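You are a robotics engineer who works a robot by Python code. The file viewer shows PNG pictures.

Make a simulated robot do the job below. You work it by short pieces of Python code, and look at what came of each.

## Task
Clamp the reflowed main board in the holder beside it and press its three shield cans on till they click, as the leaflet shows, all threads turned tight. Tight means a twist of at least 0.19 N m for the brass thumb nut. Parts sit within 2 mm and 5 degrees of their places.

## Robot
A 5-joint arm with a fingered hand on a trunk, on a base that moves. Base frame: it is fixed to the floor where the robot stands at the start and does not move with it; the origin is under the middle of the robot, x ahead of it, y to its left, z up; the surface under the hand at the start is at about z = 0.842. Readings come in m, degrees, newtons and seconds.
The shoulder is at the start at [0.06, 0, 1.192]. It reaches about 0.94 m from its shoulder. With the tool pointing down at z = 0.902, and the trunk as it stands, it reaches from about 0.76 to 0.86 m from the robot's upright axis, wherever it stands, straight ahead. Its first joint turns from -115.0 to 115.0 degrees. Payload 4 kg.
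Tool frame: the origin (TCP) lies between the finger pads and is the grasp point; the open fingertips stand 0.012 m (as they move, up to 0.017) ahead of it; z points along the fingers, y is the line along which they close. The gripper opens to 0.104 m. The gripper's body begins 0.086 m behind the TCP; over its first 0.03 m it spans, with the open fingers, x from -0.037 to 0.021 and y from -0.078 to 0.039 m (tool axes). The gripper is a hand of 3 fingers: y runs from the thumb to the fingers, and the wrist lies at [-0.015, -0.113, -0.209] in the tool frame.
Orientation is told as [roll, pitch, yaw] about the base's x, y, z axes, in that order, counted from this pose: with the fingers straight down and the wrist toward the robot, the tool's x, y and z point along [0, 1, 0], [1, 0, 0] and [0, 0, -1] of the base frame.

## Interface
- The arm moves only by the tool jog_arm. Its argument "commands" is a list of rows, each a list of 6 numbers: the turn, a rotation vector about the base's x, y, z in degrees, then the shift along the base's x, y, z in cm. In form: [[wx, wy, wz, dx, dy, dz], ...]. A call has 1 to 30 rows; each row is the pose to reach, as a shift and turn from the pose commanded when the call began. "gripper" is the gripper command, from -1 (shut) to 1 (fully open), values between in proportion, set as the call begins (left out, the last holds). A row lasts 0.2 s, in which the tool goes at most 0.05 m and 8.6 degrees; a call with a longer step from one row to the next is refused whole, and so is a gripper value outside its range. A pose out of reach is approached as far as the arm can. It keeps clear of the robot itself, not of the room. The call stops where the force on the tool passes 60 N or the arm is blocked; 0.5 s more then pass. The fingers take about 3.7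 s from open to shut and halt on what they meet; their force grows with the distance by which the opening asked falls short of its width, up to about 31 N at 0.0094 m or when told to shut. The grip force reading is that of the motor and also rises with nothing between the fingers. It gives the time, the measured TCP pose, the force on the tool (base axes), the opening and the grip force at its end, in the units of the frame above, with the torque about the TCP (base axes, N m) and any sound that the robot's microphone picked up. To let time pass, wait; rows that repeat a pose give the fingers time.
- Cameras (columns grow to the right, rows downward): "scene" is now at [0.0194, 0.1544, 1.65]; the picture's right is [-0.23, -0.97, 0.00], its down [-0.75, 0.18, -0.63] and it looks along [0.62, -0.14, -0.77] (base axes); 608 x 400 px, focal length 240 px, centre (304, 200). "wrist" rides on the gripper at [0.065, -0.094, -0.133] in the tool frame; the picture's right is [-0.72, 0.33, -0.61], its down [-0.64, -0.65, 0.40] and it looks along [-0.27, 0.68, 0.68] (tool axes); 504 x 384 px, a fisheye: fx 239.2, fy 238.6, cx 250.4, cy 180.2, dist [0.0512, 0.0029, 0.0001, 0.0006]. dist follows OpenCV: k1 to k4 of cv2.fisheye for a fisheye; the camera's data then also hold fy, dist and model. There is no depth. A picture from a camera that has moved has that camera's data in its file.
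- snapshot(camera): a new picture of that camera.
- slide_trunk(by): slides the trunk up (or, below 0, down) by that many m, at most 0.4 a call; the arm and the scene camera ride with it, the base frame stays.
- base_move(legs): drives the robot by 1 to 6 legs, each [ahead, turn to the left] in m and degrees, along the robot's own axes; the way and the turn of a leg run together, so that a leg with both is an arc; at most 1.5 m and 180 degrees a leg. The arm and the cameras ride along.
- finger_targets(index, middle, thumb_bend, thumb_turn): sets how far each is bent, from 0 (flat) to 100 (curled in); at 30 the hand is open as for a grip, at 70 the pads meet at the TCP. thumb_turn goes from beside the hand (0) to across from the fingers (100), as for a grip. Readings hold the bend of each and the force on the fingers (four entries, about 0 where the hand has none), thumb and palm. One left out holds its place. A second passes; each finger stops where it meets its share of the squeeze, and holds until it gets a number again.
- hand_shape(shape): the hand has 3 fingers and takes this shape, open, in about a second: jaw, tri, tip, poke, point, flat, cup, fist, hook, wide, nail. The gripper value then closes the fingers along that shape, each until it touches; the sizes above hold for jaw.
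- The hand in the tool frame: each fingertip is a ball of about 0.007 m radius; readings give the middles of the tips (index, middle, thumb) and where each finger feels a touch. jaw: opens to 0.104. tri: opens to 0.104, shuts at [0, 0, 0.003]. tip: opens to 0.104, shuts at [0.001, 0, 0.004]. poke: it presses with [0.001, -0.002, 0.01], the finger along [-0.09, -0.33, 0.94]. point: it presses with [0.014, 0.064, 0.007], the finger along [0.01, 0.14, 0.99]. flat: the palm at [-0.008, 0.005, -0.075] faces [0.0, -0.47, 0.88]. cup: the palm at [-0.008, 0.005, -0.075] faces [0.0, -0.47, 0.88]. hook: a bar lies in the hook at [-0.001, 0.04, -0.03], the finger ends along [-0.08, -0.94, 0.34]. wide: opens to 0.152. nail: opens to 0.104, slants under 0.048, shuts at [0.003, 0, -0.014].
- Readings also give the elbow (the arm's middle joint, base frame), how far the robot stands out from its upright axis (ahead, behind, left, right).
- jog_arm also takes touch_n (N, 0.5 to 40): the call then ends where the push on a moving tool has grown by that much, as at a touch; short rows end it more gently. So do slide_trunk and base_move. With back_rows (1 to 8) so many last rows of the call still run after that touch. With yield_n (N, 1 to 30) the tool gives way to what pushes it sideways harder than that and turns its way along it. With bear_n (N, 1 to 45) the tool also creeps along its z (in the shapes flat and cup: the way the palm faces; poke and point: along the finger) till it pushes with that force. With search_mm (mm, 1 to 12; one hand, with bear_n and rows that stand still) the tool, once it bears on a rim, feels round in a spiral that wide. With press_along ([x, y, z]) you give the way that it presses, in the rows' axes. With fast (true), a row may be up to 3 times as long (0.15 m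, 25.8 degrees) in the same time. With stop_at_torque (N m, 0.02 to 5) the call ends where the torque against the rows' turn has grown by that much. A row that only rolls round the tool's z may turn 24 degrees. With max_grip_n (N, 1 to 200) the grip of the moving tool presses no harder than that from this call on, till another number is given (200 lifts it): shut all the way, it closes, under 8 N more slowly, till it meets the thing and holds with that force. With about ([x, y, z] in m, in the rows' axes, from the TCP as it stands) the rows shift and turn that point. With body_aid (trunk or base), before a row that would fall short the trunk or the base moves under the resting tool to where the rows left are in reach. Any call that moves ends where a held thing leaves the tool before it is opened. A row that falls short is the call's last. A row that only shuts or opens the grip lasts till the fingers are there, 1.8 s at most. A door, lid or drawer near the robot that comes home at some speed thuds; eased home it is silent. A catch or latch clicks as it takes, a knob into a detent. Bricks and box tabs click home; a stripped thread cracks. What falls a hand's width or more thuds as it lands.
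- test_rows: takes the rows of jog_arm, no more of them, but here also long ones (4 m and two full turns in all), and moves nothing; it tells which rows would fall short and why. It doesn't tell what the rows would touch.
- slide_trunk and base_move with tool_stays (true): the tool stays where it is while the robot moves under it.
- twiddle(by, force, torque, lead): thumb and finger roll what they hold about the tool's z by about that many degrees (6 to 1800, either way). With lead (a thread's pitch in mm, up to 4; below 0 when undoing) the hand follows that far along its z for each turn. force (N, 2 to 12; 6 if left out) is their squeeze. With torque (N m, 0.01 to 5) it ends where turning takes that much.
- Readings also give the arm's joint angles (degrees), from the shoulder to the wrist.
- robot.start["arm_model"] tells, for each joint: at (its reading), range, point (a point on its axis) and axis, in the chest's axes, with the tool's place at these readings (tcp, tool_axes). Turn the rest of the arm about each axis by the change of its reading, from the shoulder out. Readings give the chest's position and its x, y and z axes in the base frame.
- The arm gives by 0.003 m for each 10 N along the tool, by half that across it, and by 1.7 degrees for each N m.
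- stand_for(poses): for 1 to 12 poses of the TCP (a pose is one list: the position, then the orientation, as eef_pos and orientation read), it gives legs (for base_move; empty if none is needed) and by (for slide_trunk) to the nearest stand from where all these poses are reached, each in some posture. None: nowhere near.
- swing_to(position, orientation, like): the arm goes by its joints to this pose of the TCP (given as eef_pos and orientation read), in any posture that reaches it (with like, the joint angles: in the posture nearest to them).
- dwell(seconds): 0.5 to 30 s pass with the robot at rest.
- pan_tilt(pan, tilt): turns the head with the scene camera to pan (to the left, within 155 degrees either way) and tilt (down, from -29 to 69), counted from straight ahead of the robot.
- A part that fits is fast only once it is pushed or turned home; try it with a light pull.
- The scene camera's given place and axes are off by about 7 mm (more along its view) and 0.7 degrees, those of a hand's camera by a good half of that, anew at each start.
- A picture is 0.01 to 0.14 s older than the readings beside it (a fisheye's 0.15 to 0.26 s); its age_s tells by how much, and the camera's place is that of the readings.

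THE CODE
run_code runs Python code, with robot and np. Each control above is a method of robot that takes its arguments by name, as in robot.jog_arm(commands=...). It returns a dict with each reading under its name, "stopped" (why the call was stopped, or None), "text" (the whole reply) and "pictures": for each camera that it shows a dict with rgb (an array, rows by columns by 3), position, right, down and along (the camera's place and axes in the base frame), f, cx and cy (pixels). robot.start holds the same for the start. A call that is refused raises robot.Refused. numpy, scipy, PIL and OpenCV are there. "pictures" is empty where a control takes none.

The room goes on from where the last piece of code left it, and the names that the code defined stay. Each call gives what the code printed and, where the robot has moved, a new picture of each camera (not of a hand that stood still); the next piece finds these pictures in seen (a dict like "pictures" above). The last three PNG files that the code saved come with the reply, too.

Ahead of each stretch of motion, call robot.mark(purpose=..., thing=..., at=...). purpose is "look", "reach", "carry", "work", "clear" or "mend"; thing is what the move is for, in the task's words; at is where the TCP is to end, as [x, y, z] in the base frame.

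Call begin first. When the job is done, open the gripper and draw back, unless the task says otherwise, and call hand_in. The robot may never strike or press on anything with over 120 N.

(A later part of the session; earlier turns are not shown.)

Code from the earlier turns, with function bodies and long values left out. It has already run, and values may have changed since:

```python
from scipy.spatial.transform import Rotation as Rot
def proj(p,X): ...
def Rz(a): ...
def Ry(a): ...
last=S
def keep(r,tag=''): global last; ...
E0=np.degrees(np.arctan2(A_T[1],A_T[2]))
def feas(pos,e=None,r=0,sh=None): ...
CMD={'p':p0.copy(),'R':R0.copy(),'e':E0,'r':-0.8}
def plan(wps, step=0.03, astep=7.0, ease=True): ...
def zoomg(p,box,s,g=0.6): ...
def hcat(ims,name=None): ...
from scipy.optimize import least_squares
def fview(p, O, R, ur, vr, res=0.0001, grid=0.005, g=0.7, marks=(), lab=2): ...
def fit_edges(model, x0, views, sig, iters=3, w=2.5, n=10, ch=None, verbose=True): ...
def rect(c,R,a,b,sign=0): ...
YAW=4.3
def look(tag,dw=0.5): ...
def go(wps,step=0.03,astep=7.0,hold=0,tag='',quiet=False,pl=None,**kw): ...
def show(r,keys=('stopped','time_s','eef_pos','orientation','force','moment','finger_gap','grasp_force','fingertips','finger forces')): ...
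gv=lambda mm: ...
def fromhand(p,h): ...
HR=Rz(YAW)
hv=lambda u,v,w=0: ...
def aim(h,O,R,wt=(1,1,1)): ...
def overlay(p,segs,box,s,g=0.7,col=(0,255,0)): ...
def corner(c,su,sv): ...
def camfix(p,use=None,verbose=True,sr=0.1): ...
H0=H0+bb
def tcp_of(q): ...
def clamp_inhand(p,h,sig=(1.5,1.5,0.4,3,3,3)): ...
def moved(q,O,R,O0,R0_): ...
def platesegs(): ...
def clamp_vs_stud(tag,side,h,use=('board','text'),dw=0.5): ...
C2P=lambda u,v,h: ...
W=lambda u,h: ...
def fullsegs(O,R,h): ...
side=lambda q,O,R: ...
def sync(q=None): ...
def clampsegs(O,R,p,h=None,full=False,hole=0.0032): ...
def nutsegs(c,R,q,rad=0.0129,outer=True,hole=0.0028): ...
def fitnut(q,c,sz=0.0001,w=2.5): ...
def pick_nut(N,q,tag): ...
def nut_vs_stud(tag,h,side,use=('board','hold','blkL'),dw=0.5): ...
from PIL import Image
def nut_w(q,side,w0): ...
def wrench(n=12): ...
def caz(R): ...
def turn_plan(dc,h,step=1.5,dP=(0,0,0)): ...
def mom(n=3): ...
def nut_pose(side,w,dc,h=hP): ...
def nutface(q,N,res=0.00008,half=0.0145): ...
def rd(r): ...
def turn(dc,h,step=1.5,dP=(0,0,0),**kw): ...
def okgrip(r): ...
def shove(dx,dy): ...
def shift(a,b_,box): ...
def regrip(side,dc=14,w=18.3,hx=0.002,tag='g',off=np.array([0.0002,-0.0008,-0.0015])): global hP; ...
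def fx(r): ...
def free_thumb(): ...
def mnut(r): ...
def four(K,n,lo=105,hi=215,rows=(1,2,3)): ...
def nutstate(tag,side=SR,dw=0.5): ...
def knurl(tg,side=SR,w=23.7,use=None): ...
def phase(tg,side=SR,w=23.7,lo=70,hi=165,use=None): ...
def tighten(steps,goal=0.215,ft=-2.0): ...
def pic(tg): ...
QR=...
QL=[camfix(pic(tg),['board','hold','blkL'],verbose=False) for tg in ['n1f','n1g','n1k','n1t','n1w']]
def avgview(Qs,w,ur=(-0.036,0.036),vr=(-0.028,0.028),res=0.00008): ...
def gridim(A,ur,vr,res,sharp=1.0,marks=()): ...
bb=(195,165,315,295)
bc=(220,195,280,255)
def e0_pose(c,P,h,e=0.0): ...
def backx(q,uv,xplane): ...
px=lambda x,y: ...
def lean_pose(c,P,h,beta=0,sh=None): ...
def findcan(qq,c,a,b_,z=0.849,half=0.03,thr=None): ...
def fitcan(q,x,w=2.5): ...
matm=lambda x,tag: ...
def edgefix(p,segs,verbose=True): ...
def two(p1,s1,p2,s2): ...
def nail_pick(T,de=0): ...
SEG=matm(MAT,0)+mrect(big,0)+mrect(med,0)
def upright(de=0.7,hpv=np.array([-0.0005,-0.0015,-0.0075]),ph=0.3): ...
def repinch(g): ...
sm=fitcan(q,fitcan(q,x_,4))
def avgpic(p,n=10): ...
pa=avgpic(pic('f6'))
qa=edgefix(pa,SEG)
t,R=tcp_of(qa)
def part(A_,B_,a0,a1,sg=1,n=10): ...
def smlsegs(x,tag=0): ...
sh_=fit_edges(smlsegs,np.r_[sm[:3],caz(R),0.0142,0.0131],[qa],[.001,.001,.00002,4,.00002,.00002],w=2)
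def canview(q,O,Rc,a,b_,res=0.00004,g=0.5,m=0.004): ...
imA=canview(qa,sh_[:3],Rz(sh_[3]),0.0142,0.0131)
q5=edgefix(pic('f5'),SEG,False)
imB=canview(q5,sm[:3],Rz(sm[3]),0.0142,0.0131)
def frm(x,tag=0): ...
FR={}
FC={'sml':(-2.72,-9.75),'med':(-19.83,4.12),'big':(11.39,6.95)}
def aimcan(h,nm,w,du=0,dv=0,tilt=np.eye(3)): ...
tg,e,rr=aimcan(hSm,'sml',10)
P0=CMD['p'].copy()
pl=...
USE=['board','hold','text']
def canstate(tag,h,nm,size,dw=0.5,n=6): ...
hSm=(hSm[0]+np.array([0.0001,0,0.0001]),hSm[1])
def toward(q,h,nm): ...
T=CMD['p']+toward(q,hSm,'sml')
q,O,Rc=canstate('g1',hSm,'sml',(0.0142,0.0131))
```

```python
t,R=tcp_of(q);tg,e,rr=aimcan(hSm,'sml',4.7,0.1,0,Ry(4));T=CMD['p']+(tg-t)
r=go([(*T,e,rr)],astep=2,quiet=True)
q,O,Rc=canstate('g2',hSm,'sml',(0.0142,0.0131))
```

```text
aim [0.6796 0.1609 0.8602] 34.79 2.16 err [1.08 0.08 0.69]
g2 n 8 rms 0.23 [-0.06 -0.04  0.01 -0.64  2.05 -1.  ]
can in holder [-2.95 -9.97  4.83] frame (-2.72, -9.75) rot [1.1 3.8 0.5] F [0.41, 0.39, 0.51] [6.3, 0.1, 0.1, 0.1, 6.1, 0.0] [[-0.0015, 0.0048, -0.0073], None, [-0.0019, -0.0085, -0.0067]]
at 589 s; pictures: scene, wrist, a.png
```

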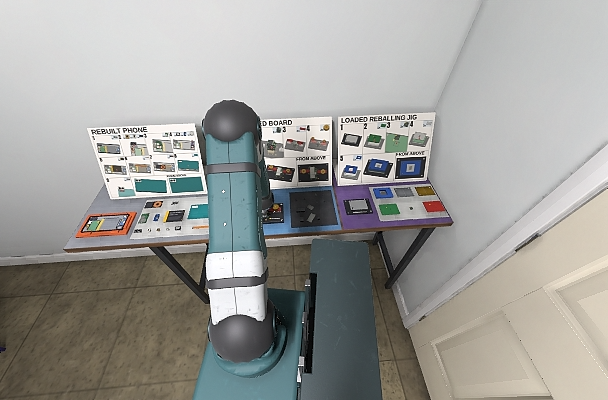

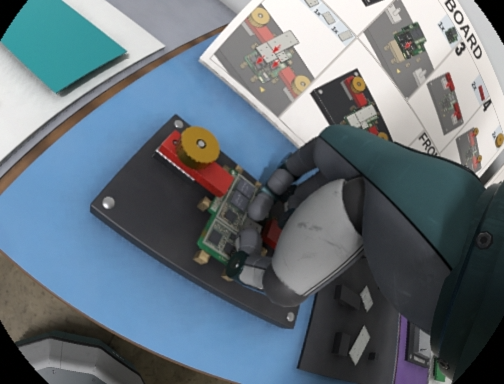

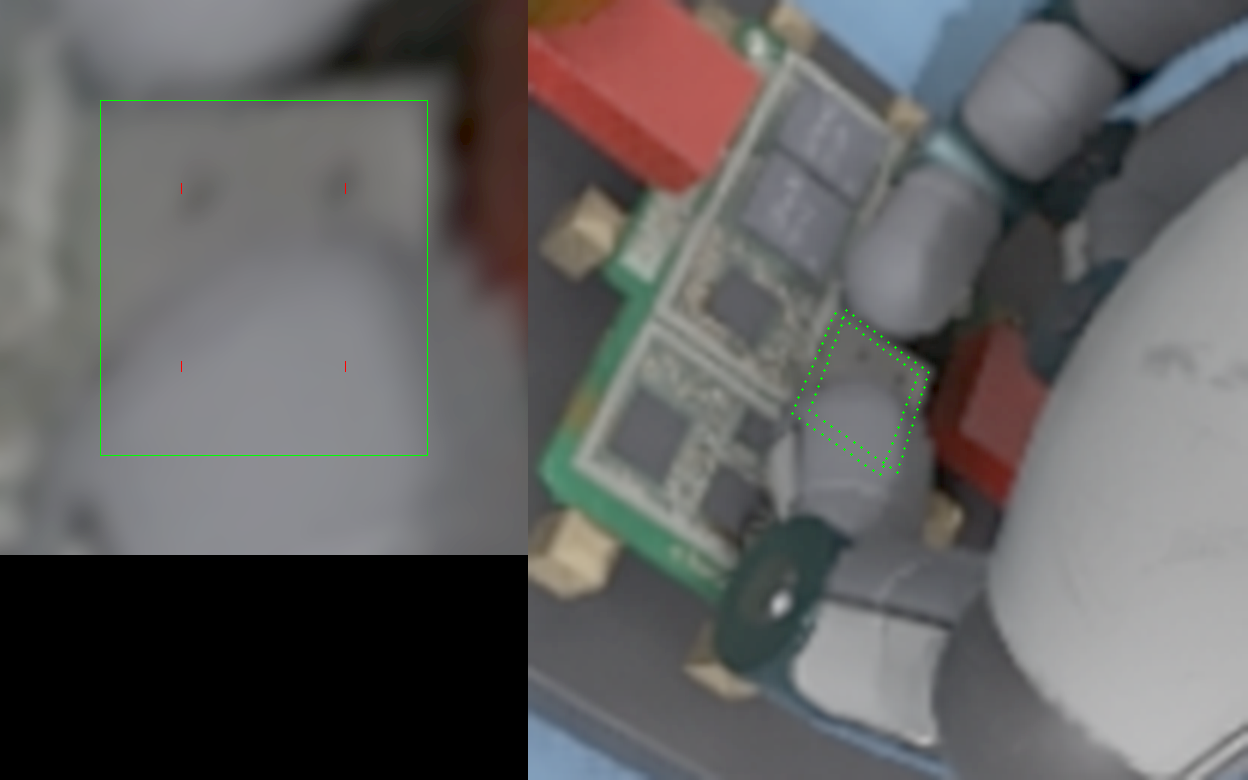

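```python
def holes(q,O,Rc,a,b_,which=((1,1),(1,-1)),rad=0.0011):
    out=[];g=(q['f32'] if 'f32' in q else q['rgb'].astype(float)).mean(2)
    for su,sv in which:
        uv=proj(q,O+Rc@np.array([su*a/4,sv*b_/4,0]));i0,j0=int(uv[1]),int(uv[0]);I,J=np.mgrid[i0-2:i0+3,j0-2:j0+3];z=g[I,J].ravel();X=J.ravel()+.5;Y=I.ravel()+.5
        f=lambda x:np.r_[x[2]+x[3]*(X-uv[0])+x[4]*(Y-uv[1])-x[5]*np.exp(-((X-x[0])**2+(Y-x[1])**2)/(2*0.75**2))-z,(x[:2]-uv)*0.5]
        s=least_squares(f,[*uv,z.mean(),0,0,15]);s2=least_squares(lambda d:proj(q,O+Rc@np.r_[d,0])-s.x[:2],[su*a/4,sv*b_/4],x_scale=0.001)
        out.append((((s2.x-[su*a/4,sv*b_/4])*1000).round(2).tolist(),round(s.x[5])))
    return out
def refit(q,O,Rc,size,parts):
    def m(x,tag=0):
        s_=rect(O+Rc@np.array([x[0],x[1],0]),Rc@Rz(x[2]),*size);return [part(*s_[k][:2],a0,a1,sg,n) for k,a0,a1,sg,n in parts]
    return fit_edges(m,[0,0,0],[q],[.001,.001,5],w=1.5)
PS=[(0,0.35,0.92,1,14),(1,0.05,0.35,1,8)]
for tg_ in ('g0','g1'):
    q_=camfix(pic(tg_),USE,verbose=False);O_,R_=fromhand(tcp_of(q_),hSm);refit(q_,O_,R_,(0.0142,0.0131),PS);print(holes(q_,O_,R_,0.0142,0.0131))
refit(q,O,Rc,(0.0142,0.0131),PS);print(holes(q,O,Rc,0.0142,0.0131))
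O_,R_=fromhand(tcp_of(qa),hSm);refit(qa,O_,R_,(0.0142,0.0131),PS);print(holes(qa,O_,R_,0.0142,0.0131))
print([shift(pic('g0'),pic(k),(228,252,246,274)) for k in ('f6','g1','g2')],[shift(pic('g0'),pic(k),(252,200,268,218)) for k in ('f6','g1','g2')]);show(last)
```

```text
n 22 rms px 0.07 x [-0.0002, -0.0004, 5.2362] sd [0.0001, 0.0001, 1.5562]
[([0.08, -0.09], 12), ([-0.25, 0.23], 18)]
n 22 rms px 0.10 x [-0.0003, -0.0009, 10.0771] sd [0.0001, 0.0002, 1.6855]
[([-0.25, 0.03], 10), ([0.16, 0.21], 20)]
n 22 rms px 0.07 x [-0.0002, -0.0011, 10.9012] sd [0.0001, 0.0001, 1.5939]
[([-0.29, -0.67], 15), ([0.12, 0.13], 16)]
n 22 rms px 0.05 x [0.0001, -0.0003, 1.3664] sd [0.0001, 0.0001, 1.4954]
[([0.14, -0.37], 11), ([0.31, 0.11], 12)]
[(0.96, 0.0, 0.125), (0.99, 1.0, 0.25), (0.99, 1.25, 0.875)] [(0.86, 6.625, 2.625), (0.99, 0.125, -0.25), (0.95, 0.375, 1.5)]
stopped None | time_s 588.7 | eef_pos [0.6792, 0.1615, 0.8603] | orientation [1.3, 2.0, 2.3] | force [0.1, 0.4, -0.4] | moment [0.0, -0.01, 0.0] | finger_gap 0.0078 | grasp_force 4.6 | fingertips [[0.0043, 0.0096, -0.013], [-0.0079, -0.0022, -0.0567], [0.0023, -0.0137, -0.0147]] | finger forces [6.3, 0.1, 0.1, 0.1, 6.1, 0.0]
  extra: {'mean force': [0.41, 0.39, 0.51], 'touch': [[-0.0015, 0.0048, -0.0073], None, [-0.0019, -0.0085, -0.0067]]}
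at 589 s; pictures: none, as the robot has not moved
```

```python
hSm=(hSm[0]+hSm[1]@np.array([-0.0001,-0.0005,0]),hSm[1]@Rz(3.5))
t,R=tcp_of(q);tg,e,rr=aim(hSm,hv(FC['sml'][0]+0.1,FC['sml'][1],4.8),Rz(YAW)@Ry(4),(0.4,0.4,1));T=CMD['p']+(tg-t)
r=go([(*T,e,rr)],astep=2,quiet=True)
q,O,Rc=canstate('g3',hSm,'sml',(0.0142,0.0131));print(holes(q,O,Rc,0.0142,0.0131),shift(pic('g0'),pic('g3'),(228,252,246,274)))
```

```text
aim [0.6797 0.1616 0.8603] 34.56 6.48 err [3.78 0.32 0.39]
g3 n 7 rms 0.25 [-0.03 -0.03 -0.04  0.06  0.1  -1.47]
can in holder [-3.09 -9.86  4.82] frame (-2.72, -9.75) rot [3.7 3.7 0.6] F [-0.09, 0.09, -0.07] [6.1, 0.0, 0.1, 0.1, 6.0, 0.0] [[-0.0005, 0.0058, -0.007], None, [-0.0016, -0.0094, -0.0069]]
[([0.02, -0.4], 14), ([0.18, 0.4], 17)] (0.99, 1.25, 0.875)
at 590 s; pictures: scene, wrist, a.png
```

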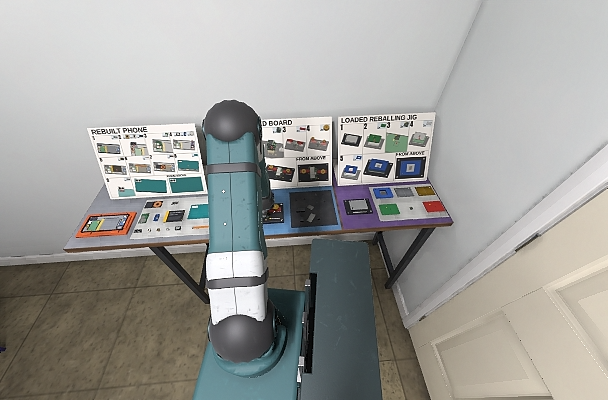

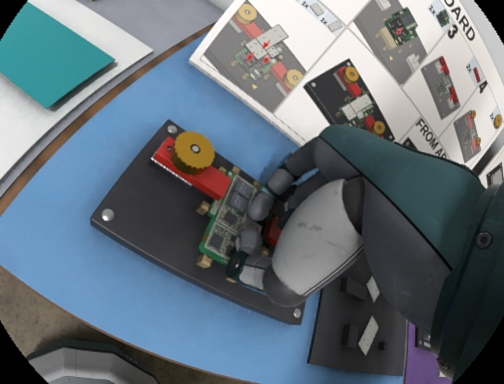

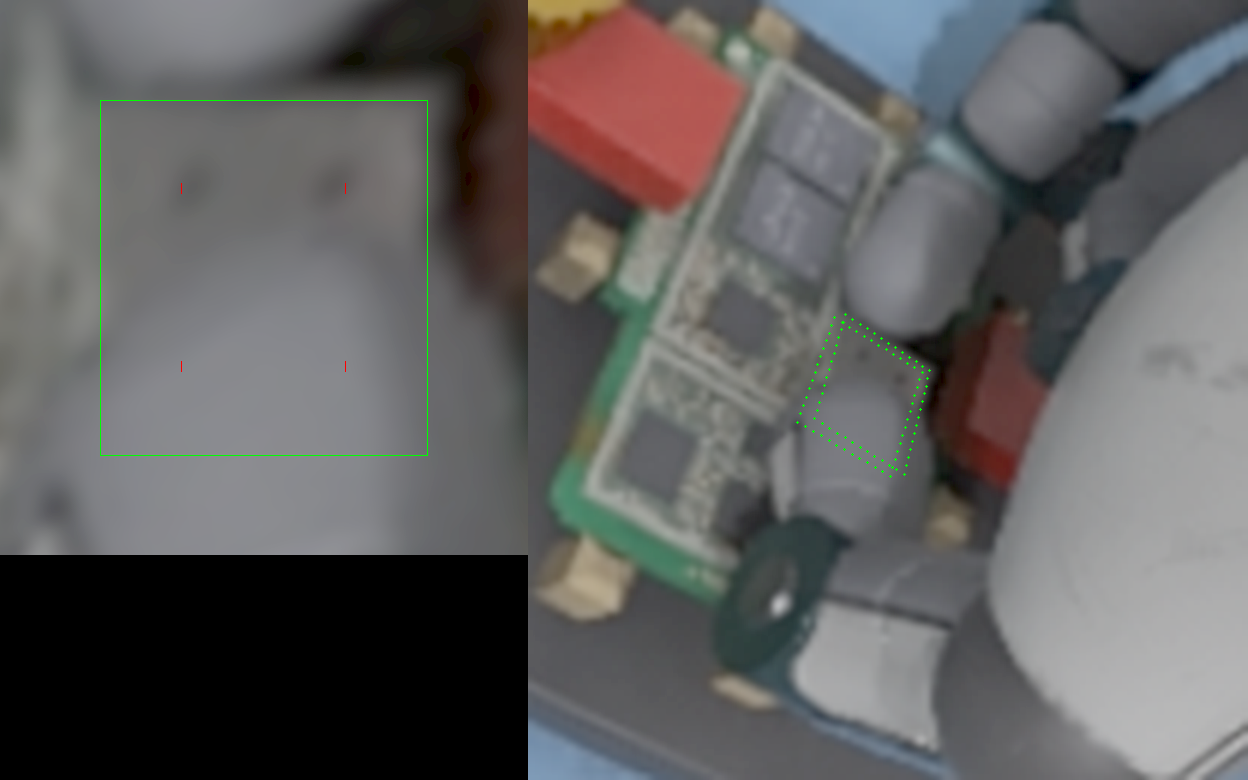

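```python
T=CMD['p']+HR@np.array([0.0002,0.0003,0])
r=go([tuple(T-[0,0,0.0003]),tuple(T-[0,0,0.003])],0.0004,touch_n=2.0)
q,O,Rc=canstate('g4',hSm,'sml',(0.0142,0.0131));print(holes(q,O,Rc,0.0142,0.0131),shift(pic('g0'),pic('g4'),(228,252,246,274)))
```

```text
stopped stopped in row 6: the force on the tool changed by as much as was asked; the commanded pose now lies on the row's line, as far along as the tool got | time_s 591.6 | eef_pos [0.6793, 0.1623, 0.8586] | orientation [3.7, 2.4, -1.2] | force [-0.4, -0.8, 1.0] | moment [0.01, -0.03, 0.01] | finger_gap 0.0078 | grasp_force 5.2 | fingertips [[0.0043, 0.0096, -0.013], [-0.0079, -0.0022, -0.0567], [0.0023, -0.0137, -0.0147]] | finger forces [6.8, 0.1, 0.1, 0.0, 6.4, 0.0]
  extra: {'touch': [[-0.0002, 0.0061, -0.007], None, [-0.0012, -0.0089, -0.0067]]}
  cmd [0.682  0.1623 0.8604] [ 3.67  2.6  -1.21] meas [0.679  0.162  0.8593]
g4 n 7 rms 0.29 [-0.04 -0.03 -0.05  0.07  0.1  -1.48]
can in holder [-2.94 -9.9   4.35] frame (-2.72, -9.75) rot [3.7 3.7 0.6] F [0.17, -0.33, 0.67] [6.8, 0.0, 0.0, 0.0, 6.4, 0.0] [[0.0005, 0.0059, -0.0069], None, [-0.0015, -0.0092, -0.0066]]
[([-0.06, -0.4], 13), ([0.12, 0.35], 17)] (0.99, 1.25, 0.875)
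at 592 s; pictures: scene, wrist, a.png
```

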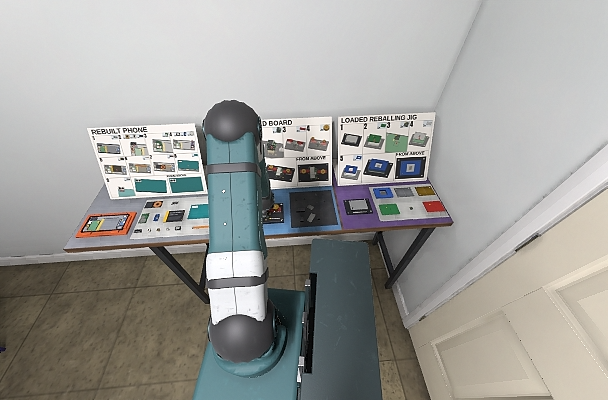

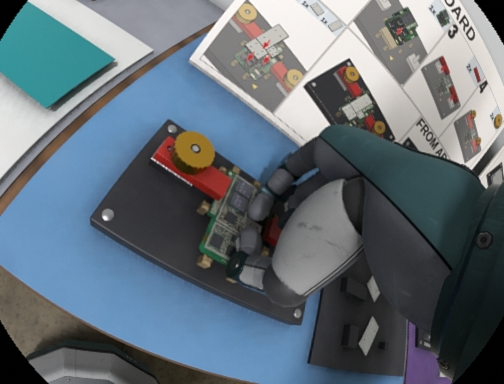

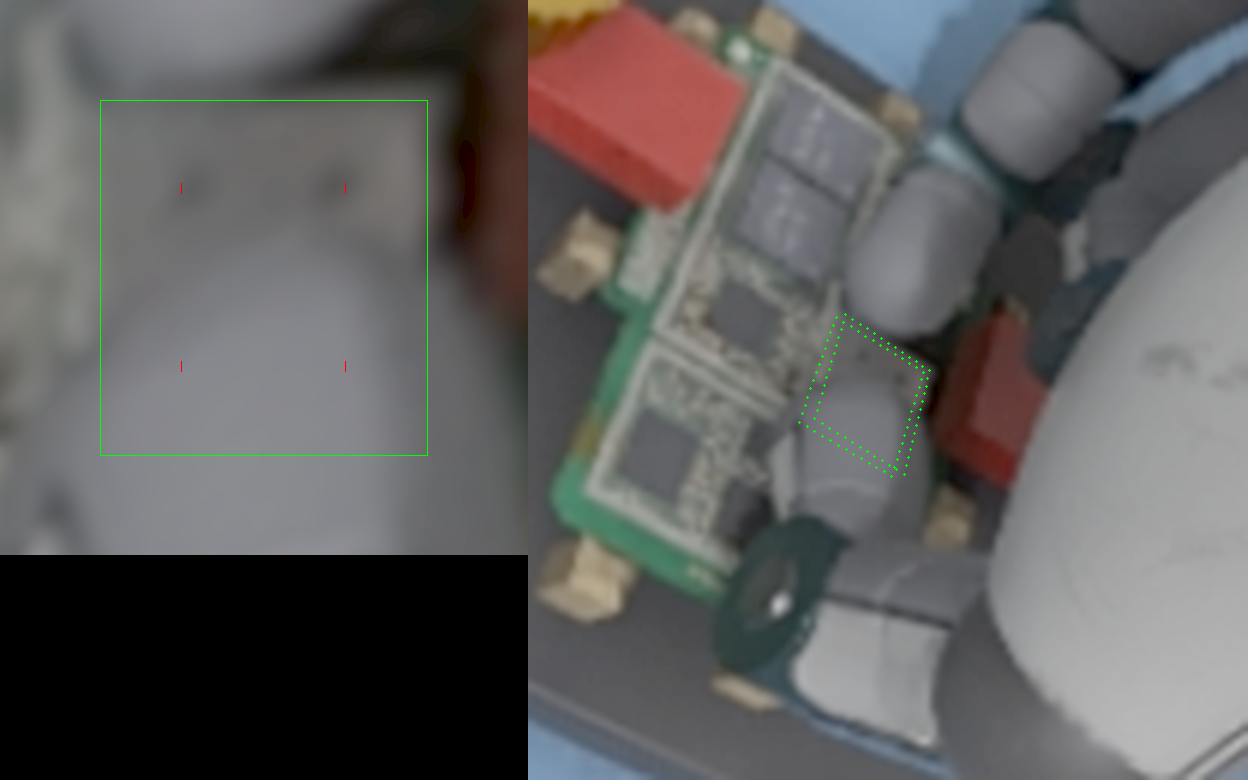

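```python
P0=CMD['p'].copy()
robot.mark(purpose='clear',thing='small shield can',at=[float(x) for x in P0+[0,0,0.01]])
r=go([tuple(P0)],gripper=gv(13.5))
if r['stopped']: CMD['p']=P0.copy()
def onboard(tag,nm,size,w=3.3,dw=0.5,n=6):
    p=avgpic(look(tag,dw),n);q=camfix(p,USE);O=hv(*FC[nm],w);Rc=Rz(YAW)
    hcat([canview(q,O,Rc,*size,res=max(0.00004,size[0]/550)),zoomg(q,bb,6,0.6)],'a.png');return q,O,Rc
SZ={'sml':(0.0142,0.0131),'med':(0.0198,0.0258),'big':(0.0423,0.0204)}
q,O,Rc=onboard('g5','sml',SZ['sml']);show(last)
```

```text
stopped None | time_s 593.0 | eef_pos [0.6793, 0.1623, 0.8584] | orientation [3.7, 2.4, -1.2] | force [0.3, -0.7, -0.4] | moment [0.01, 0.04, -0.01] | finger_gap 0.0132 | grasp_force 0.0 | fingertips [[0.0036, 0.0138, -0.0129], [-0.0087, -0.0031, -0.0567], [0.0019, -0.0158, -0.0149]] | finger forces [0.2, 0.0, 0.0, 0.1, 0.0, 0.0]
  cmd [0.682  0.1623 0.8604] [ 3.67  2.6  -1.22] meas [0.679  0.162  0.8592]
g5 n 7 rms 0.26 [-0.05 -0.02 -0.05  0.04 -0.09 -0.71]
stopped None | time_s 593.5 | eef_pos [0.6793, 0.1623, 0.8584] | orientation [3.7, 2.4, -1.2] | force [-0.3, -0.1, 0.0] | moment [-0.02, 0.0, 0.01] | finger_gap 0.0142 | grasp_force 0.0 | fingertips [[0.0036, 0.0138, -0.0129], [-0.0084, -0.0035, -0.0553], [0.0019, -0.0158, -0.0149]] | finger forces [0.2, 0.0, 0.1, 0.0, 0.0, 0.1]
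  extra: {'mean force': [-0.32, -0.05, 0.3]}
at 594 s; pictures: scene, wrist, a.png
```

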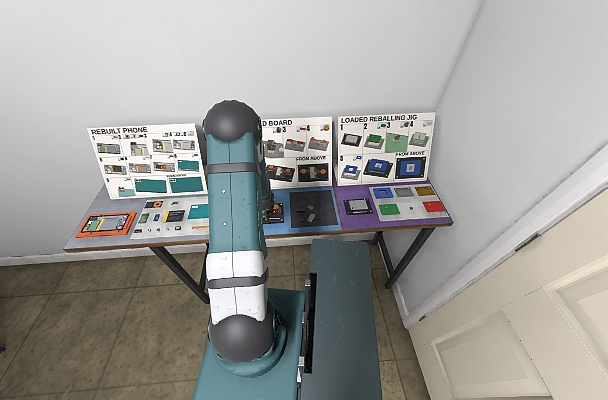

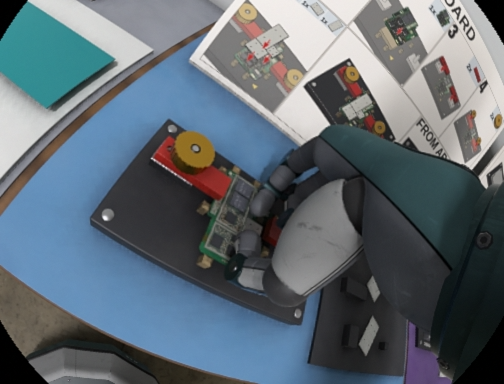

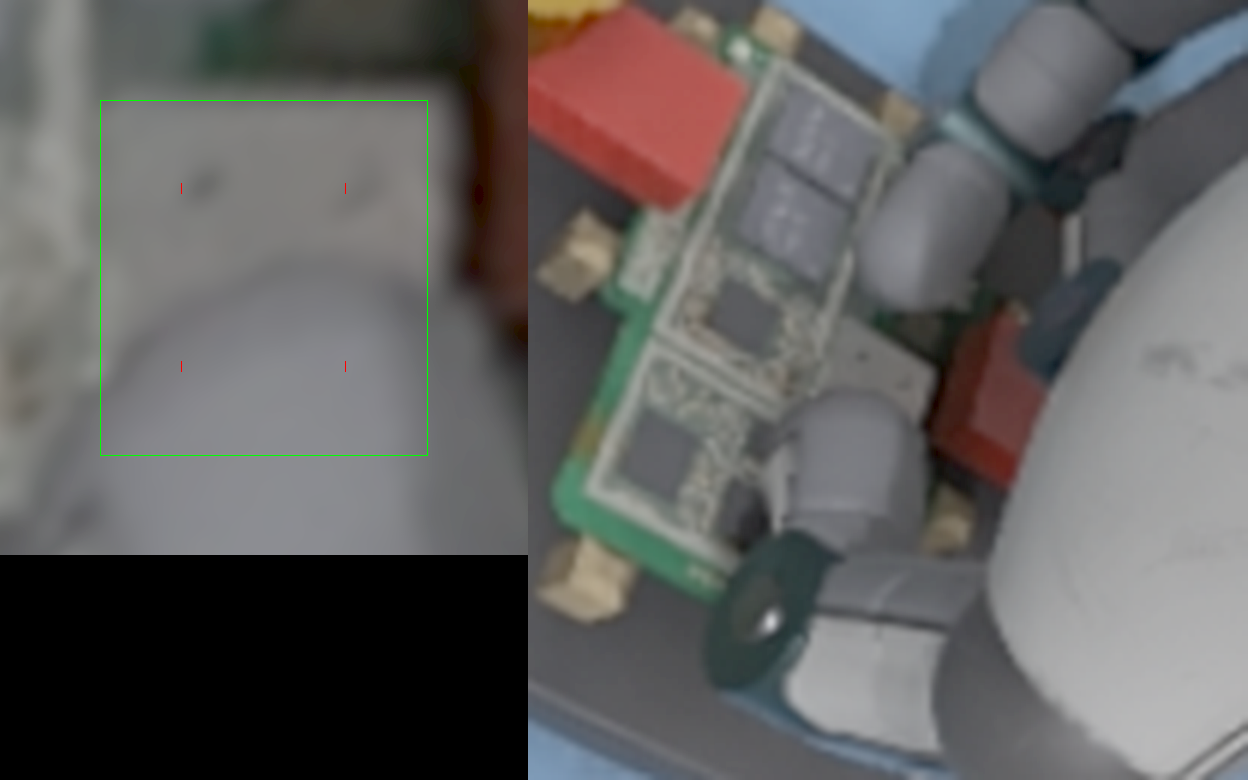

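```python
hK=np.array([0.001,-0.002,0.0102])
def poke_pose(u,v,w,e=None):
    e=E0 if e is None else e
    P=hv(u,v,w);return P-feas(P,e,0)@hK
P0=CMD['p'].copy();t,R=tcp_of(q);off=CMD['p']-t
Tk=poke_pose(*FC['sml'],3.8)+off
robot.mark(purpose='reach',thing='small shield can',at=[float(x) for x in Tk])
r=go([tuple(P0+[0,0,0.003]),tuple(P0+[0,0,0.010]),(Tk[0],Tk[1],0.905,E0,0)],0.012,quiet=True);print(r['stopped'])
r=keep(robot.hand_shape(shape='poke'),'shape');show(r)
q,O,Rc=onboard('g6','sml',SZ['sml']);t,R=tcp_of(q);print(t,CMD['p']);imA=Image.open('a.png').copy();imA.save('b.png')
x_=refit(q,O,Rc,SZ['sml'],[(0,0.3,0.92,1,12),(1,0.05,0.9,1,12)]);print(holes(q,O,Rc,*SZ['sml'],which=((1,1),(1,-1),(-1,1),(-1,-1))))
```

```text
None
stopped None | time_s 596.6 | eef_pos [0.6812, 0.1588, 0.9048] | orientation [0.0, -0.1, 4.0] | force [0.4, 0.2, -0.4] | moment [-0.01, -0.03, 0.03] | finger_gap 0.0001 | grasp_force 0.1 | fingertips [[0.0016, 0.0046, 0.0045], [-0.0086, -0.0031, -0.0447], [0.011, 0.0018, -0.0392]] | finger forces [0.0, 0.1, 0.0, 0.1, 0.0, 0.1]
g6 n 18 rms 0.22 [-0.02 -0.02 -0.06 -0.06  1.28 -1.06]
[0.68072155 0.15936266 0.90440805] [0.68276578 0.16065347 0.905     ]
n 24 rms px 0.06 x [0.0, -0.0002, -2.0806] sd [0.0001, 0.0001, 0.9832]
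[([-0.16, -0.42], 42), ([-0.26, -0.27], 31), ([0.27, -0.2], 38), ([0.34, 0.22], 41)]
at 597 s; pictures: scene, wrist, a.png, b.png
```

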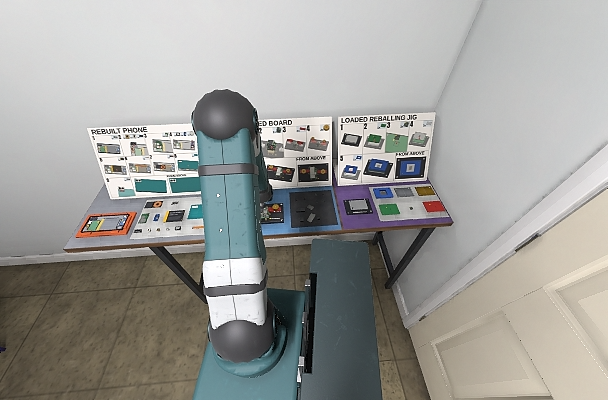

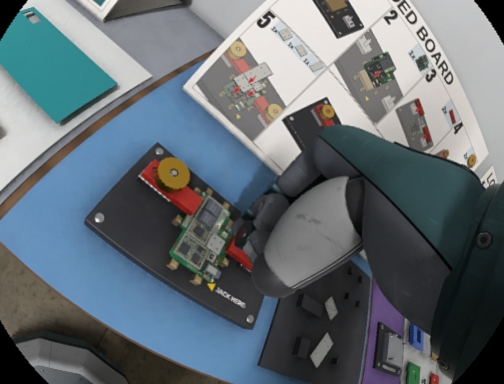

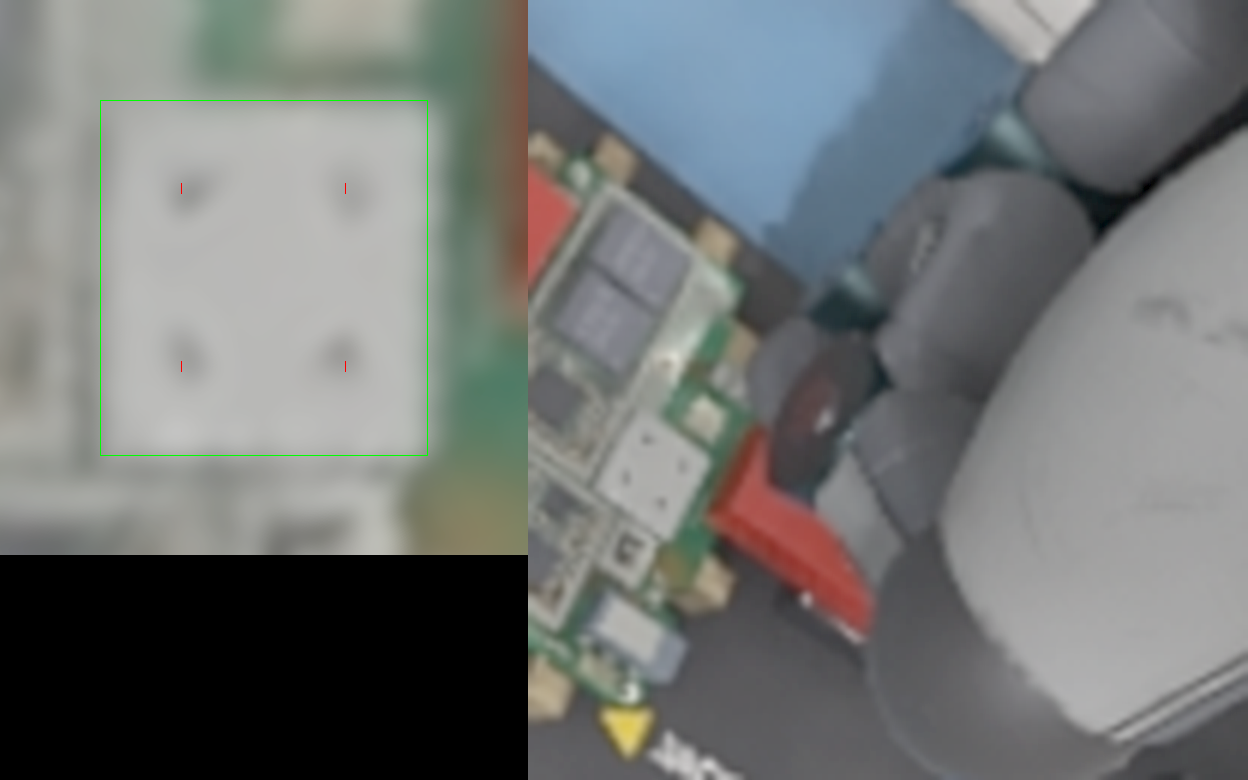

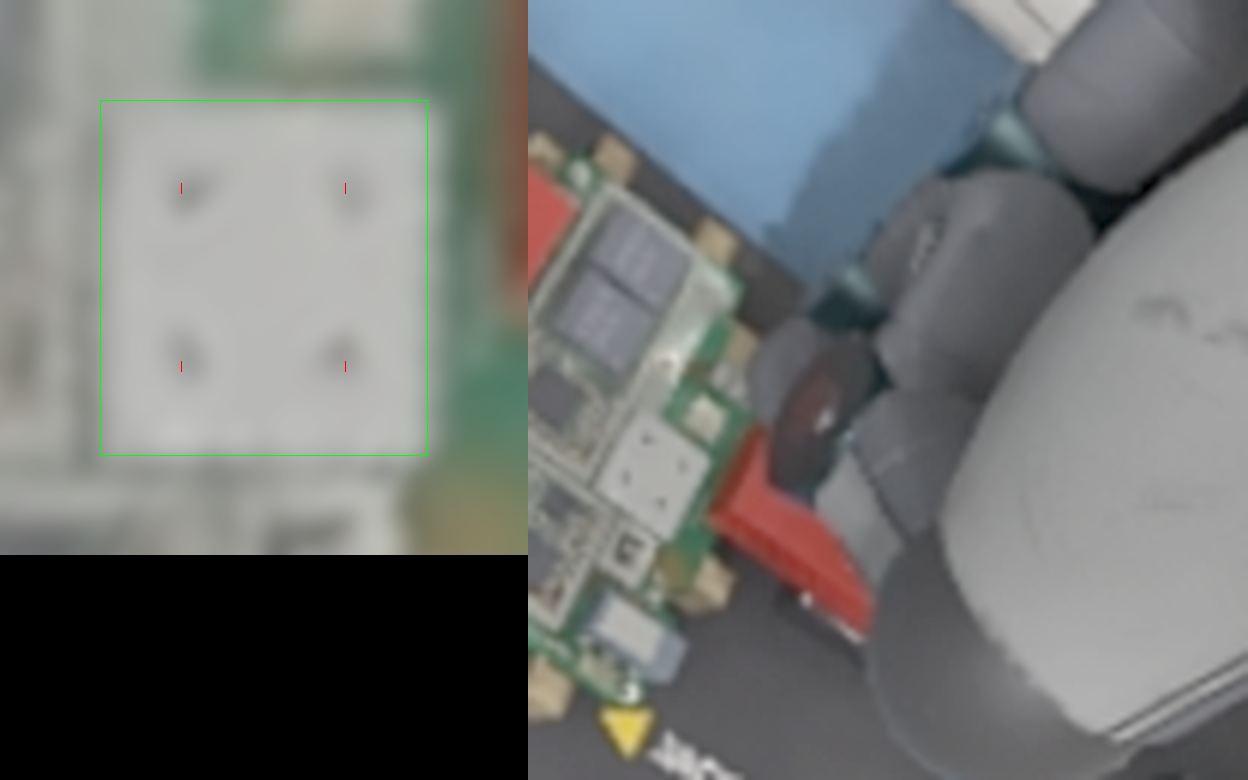

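```python
import inspect
q,O,Rc=onboard('pre_press','sml',SZ['sml'],dw=0)
print(tcp_of(q)[0], CMD['p'], hv(*FC['sml'],3.3), poke_pose(*FC['sml'],3.3))
from PIL import Image
Image.fromarray(q['rgb'].astype(np.uint8) if q['rgb'].dtype!=np.uint8 else q['rgb']).resize((1008,768)).save('b.png')
```

```text
pre_press n 18 rms 0.22 [-0.02 -0.02 -0.06 -0.06  1.28 -1.06]
[0.68072048 0.15936269 0.90440693] [0.68276578 0.16065347 0.905     ] [0.67805774 0.16074696 0.86699657] [0.68012638 0.15989799 0.87719657]
at 597 s; pictures: a.png, b.png
```

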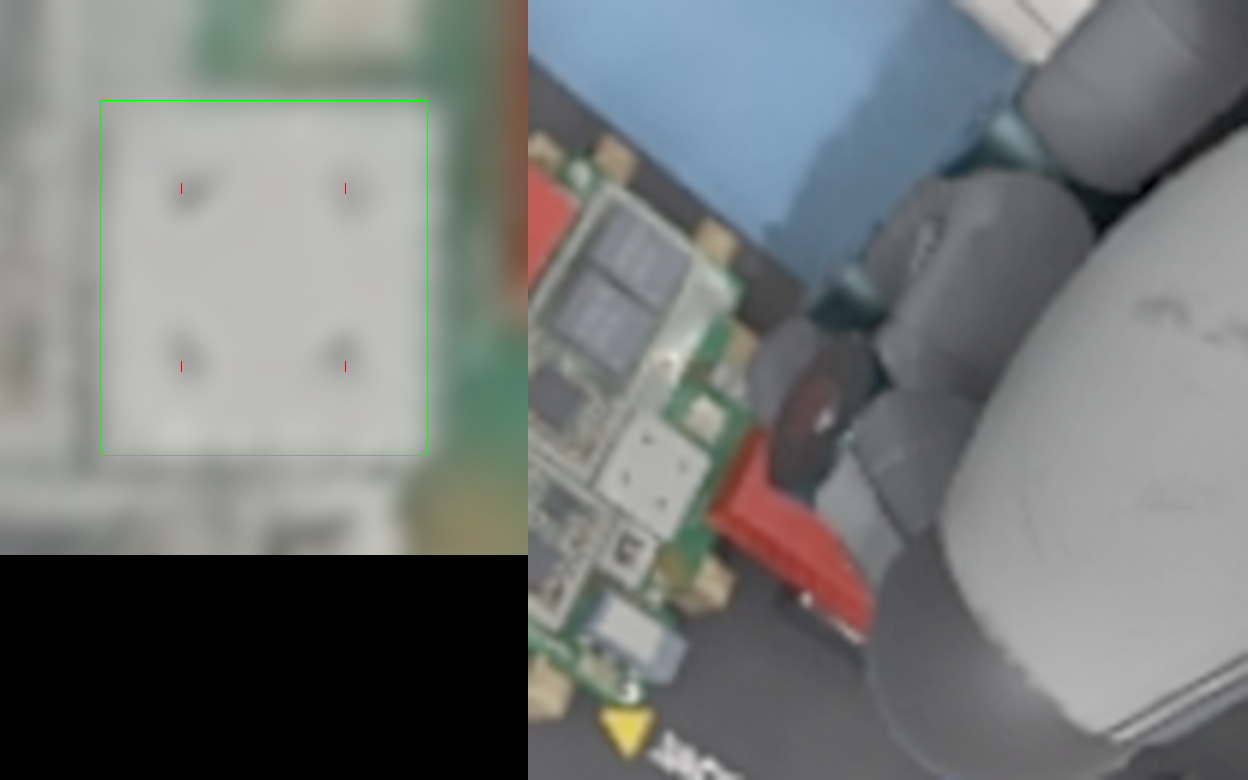

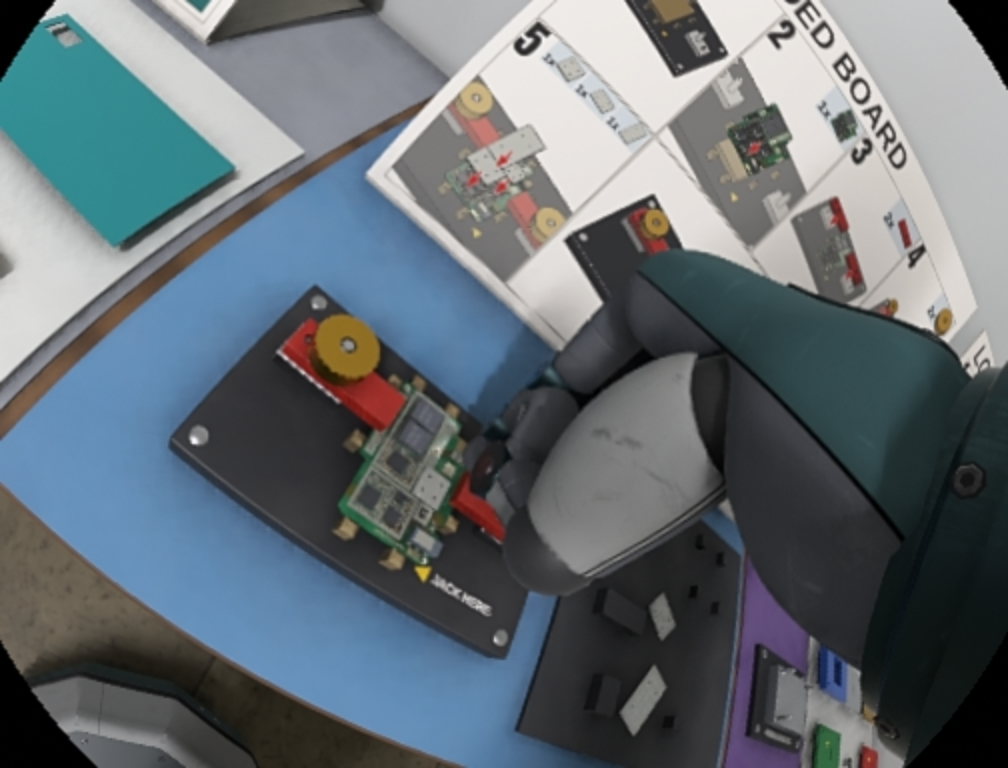

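```python
hK=np.array([0.0018,-0.001,0.0102]);offK=CMD['p']-tcp_of(q)[0]
T=poke_pose(*FC['sml'],3.3)+offK;print(T)
robot.mark(purpose='work',thing='small shield can',at=[float(x) for x in T])
r=go(None,pl=two(T+[0,0,0.004],0.008,T-[0,0,0.003],0.0006),touch_n=2.5)
print(r['text'])
```

```text
[0.68123373 0.16031683 0.87778964]
stopped stopped in row 12: the force on the tool changed by as much as was asked; the commanded pose now lies on the row's line, as far along as the tool got | time_s 600.3 | eef_pos [0.6791, 0.1602, 0.8779] | orientation [0.0, -0.1, 4.0] | force [-0.6, 1.0, 3.3] | moment [0.01, 0.02, -0.01] | finger_gap 0.0001 | grasp_force 0.2 | fingertips [[0.0017, 0.0003, 0.0032], [-0.0087, -0.0044, -0.0476], [0.0062, -0.0041, -0.0409]] | finger forces [2.7, 0.1, 0.0, 0.1, 0.0, 0.1]
  extra: {'touch': [[0.0045, 0.0033, 0.0113], None, None]}
  cmd [0.6812 0.1603 0.8786] [-0.    0.    4.18] meas [0.6786 0.1599 0.8786]
time_s: 600.3
eef_pos: [0.6791, 0.1602, 0.8779]
orientation: [0.0, -0.1, 4.0]
force: [-0.6, 1.0, 3.3]
moment: [0.01, 0.02, -0.01]
finger_gap: 0.0001
grasp_force: 0.2
shape: poke
bend: [71.0, 93.0, 100.0, 100.0]
finger forces: [2.7, 0.1, 0.0, 0.1, 0.0, 0.1]
fingertips: [[0.0017, 0.0003, 0.0032], [-0.0087, -0.0044, -0.0476], [0.0062, -0.0041, -0.0409]]
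touch: [[0.0045, 0.0033, 0.0113], -, -]
joint angles: [80.5, 41.7, 0.0, 123.1, 0.0, -22.0, 0.2]
elbow: [0.4378, 0.1256, 1.419]
joints allow a turn about the tool's z of: [0.0, 0.0]
trunk travel left (down, up): [-0.705, 0.285]
robot x, y, heading: [0.1774, 0.0513, 84.5]
stands out: [0.286, 0.286, 0.326, 0.532]
chest position: [0.1781, 0.049, 1.1916]
chest axes: [[0.0935, 0.9956, 0.0001], [-0.9956, 0.0935, -0.0002], [-0.0002, -0.0001, 1.0]]
head pan, tilt: [-85.0, 50.0]
stopped in row 12: the force on the tool changed by as much as was asked; the commanded pose now lies on the row's line, as far along as the tool got
at 600 s; pictures: scene, wrist
```

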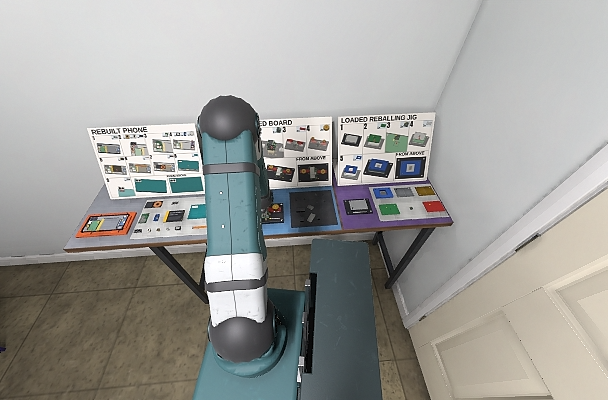

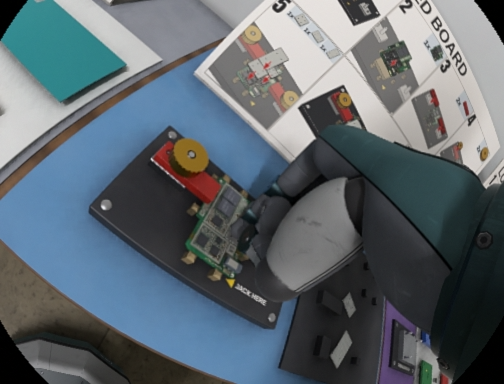

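```python
p=avgpic(look('press0',0),6);q=camfix(p,['board','hold','text']);t,R=tcp_of(q)
for nm,h_ in (('touch',[0.0045,0.0033,0.0113]),('ball',[0.002,0,0.0102])):
    print(nm,(HR.T@(t+R@np.array(h_)-H0)*1000).round(2),FC['sml'])
print(t,CMD['p']-t)
hcat([overlay(q,rect(hv(*FC['sml'],3.3),YAW,*SZ['sml']),bb,6,0.6)],'a.png');print(bb,bc)
```

```text
press0 n 16 rms 0.21 [-0.03 -0.05 -0.15  1.55  1.45 -1.6 ]
touch [ 1.04 -6.12  3.57] (-2.72, -9.75)
ball [-2.28 -8.6   4.66] (-2.72, -9.75)
[0.67853567 0.15991895 0.87855784] [2.69806052e-03 3.97879954e-04 4.96705116e-05]
(195, 165, 315, 295) (220, 195, 280, 255)
at 600 s; pictures: a.png
```

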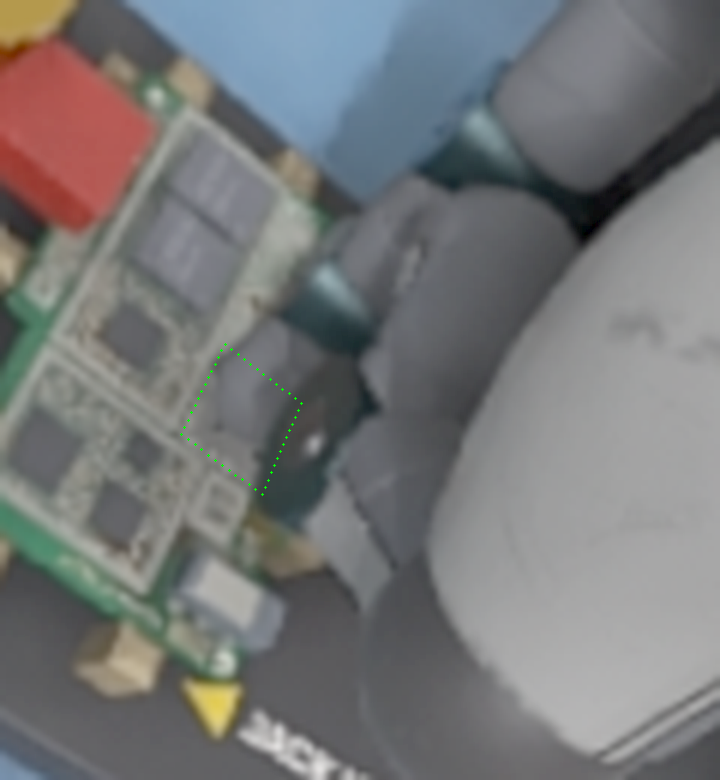

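```python
def press(n,hold=4):
    r=go([tuple(CMD['p'])],hold=hold,bear_n=n,press_along=[0,0,-1],quiet=True)
    print('\n'.join(l for l in r['text'].split('\n') if l.split(':')[0] not in ('shape','elbow','joint angles','trunk travel left (down, up)','robot x, y, heading','stands out','chest position','chest axes','head pan, tilt') and not l.startswith('joints allow')));return r
r=press(9)
```

```text
time_s: 601.6
eef_pos: [0.68, 0.1596, 0.8777]
orientation: [0.3, -0.4, 4.0]
force: [-0.3, -1.7, 9.2]
mean force: [0.2, -0.62, 7.46]
moment: [0.01, -0.05, -0.01]
finger_gap: 0.0001
grasp_force: 0.1
bend: [71.0, 93.0, 100.0, 100.0]
finger forces: [9.4, 0.0, 0.0, 0.1, 0.1, 0.0]
fingertips: [[0.0017, 0.0003, 0.0032], [-0.0087, -0.0044, -0.0476], [0.0062, -0.0041, -0.0409]]
touch: [[0.005, 0.0043, 0.0113], -, -]
heard: snap
at 602 s; pictures: scene, wrist
```

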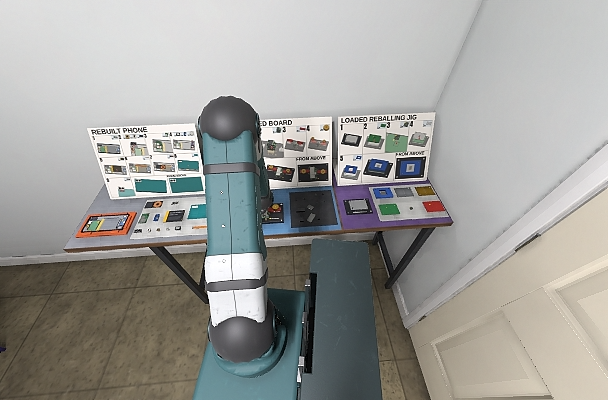

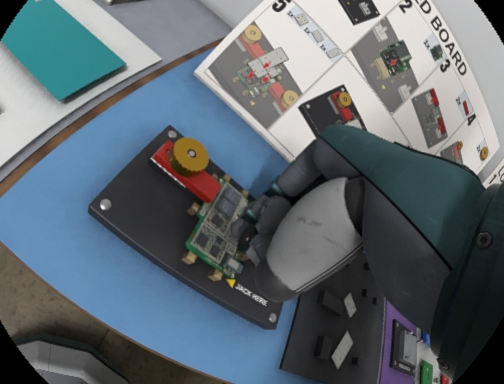

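```python
p=avgpic(look('press1',0),6);q=camfix(p,['board','hold','text']);t,R=tcp_of(q)
for nm,h_ in (('touch',[0.0047,0.0038,0.0113]),('ball',[0.002,0,0.0102])):
    print(nm,(HR.T@(t+R@np.array(h_)-H0)*1000).round(2),FC['sml'])
print(t,CMD['p']-t, r.keys(), r.get('heard'))
```

```text
press1 n 16 rms 0.18 [-0.06 -0.03 -0.24  0.07  0.4  -0.92]
touch [ 1.93 -6.22  2.37] (-2.72, -9.75)
ball [-1.91 -8.89  3.44] (-2.72, -9.75)
[0.67886177 0.15965531 0.87733168] [ 0.00237196  0.00066152 -0.00012301] dict_keys(['stopped', 'text', 'time_s', 'eef_pos', 'orientation', 'force', 'mean force', 'moment', 'finger_gap', 'grasp_force', 'shape', 'bend', 'finger forces', 'fingertips', 'touch', 'joint angles', 'elbow', "joints allow a turn about the tool's z of", 'trunk travel left (down, up)', 'robot x, y, heading', 'stands out', 'chest position', 'chest axes', 'head pan, tilt', 'heard', 'pictures']) snap
at 602 s; pictures: none, as the robot has not moved
```

```python
P=CMD['p'].copy();P[2]=0.906
robot.mark(purpose='clear',thing='small shield can',at=[float(x) for x in P])
r=go([tuple(P)],step=0.012)
q,O,Rc=onboard('sml_done','sml',SZ['sml'],w=2.45)
W4=((1,1),(1,-1),(-1,1),(-1,-1))
print(holes(q,O,Rc,*SZ['sml'],which=W4))
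q0=camfix(avgpic(pic('pre_press'),1) if False else pic('pre_press'),USE)
print(holes(q0,O,Rc,*SZ['sml'],which=W4))
```

```text
stopped None | time_s 602.7 | eef_pos [0.6787, 0.16, 0.9022] | orientation [0.1, -0.2, 4.1] | force [-0.2, 0.3, 0.2] | moment [0.0, 0.02, 0.01] | finger_gap 0.0001 | grasp_force 0.1 | fingertips [[0.0021, 0.0013, 0.0028], [-0.0087, -0.0044, -0.0476], [0.0062, -0.0041, -0.0409]] | finger forces [0.1, 0.0, 0.0, 0.0, 0.0, 0.0]
  cmd [0.6812 0.1603 0.906 ] [-0.    0.    4.13] meas [0.6796 0.1598 0.9025]
sml_done n 19 rms 0.19 [-0.05  0.02 -0.05  0.33  0.78 -0.5 ]
[([-0.07, -0.68], 25), ([0.06, 0.13], 36), ([0.8, -0.57], 30), ([0.17, 0.16], 32)]
pre_press n 18 rms 0.21 [-0.02 -0.02 -0.06 -0.06  1.27 -1.06]
[([0.36, -0.68], 46), ([0.23, -0.6], 33), ([0.67, -0.57], 41), ([0.78, -0.16], 47)]
at 603 s; pictures: scene, wrist, a.png
```

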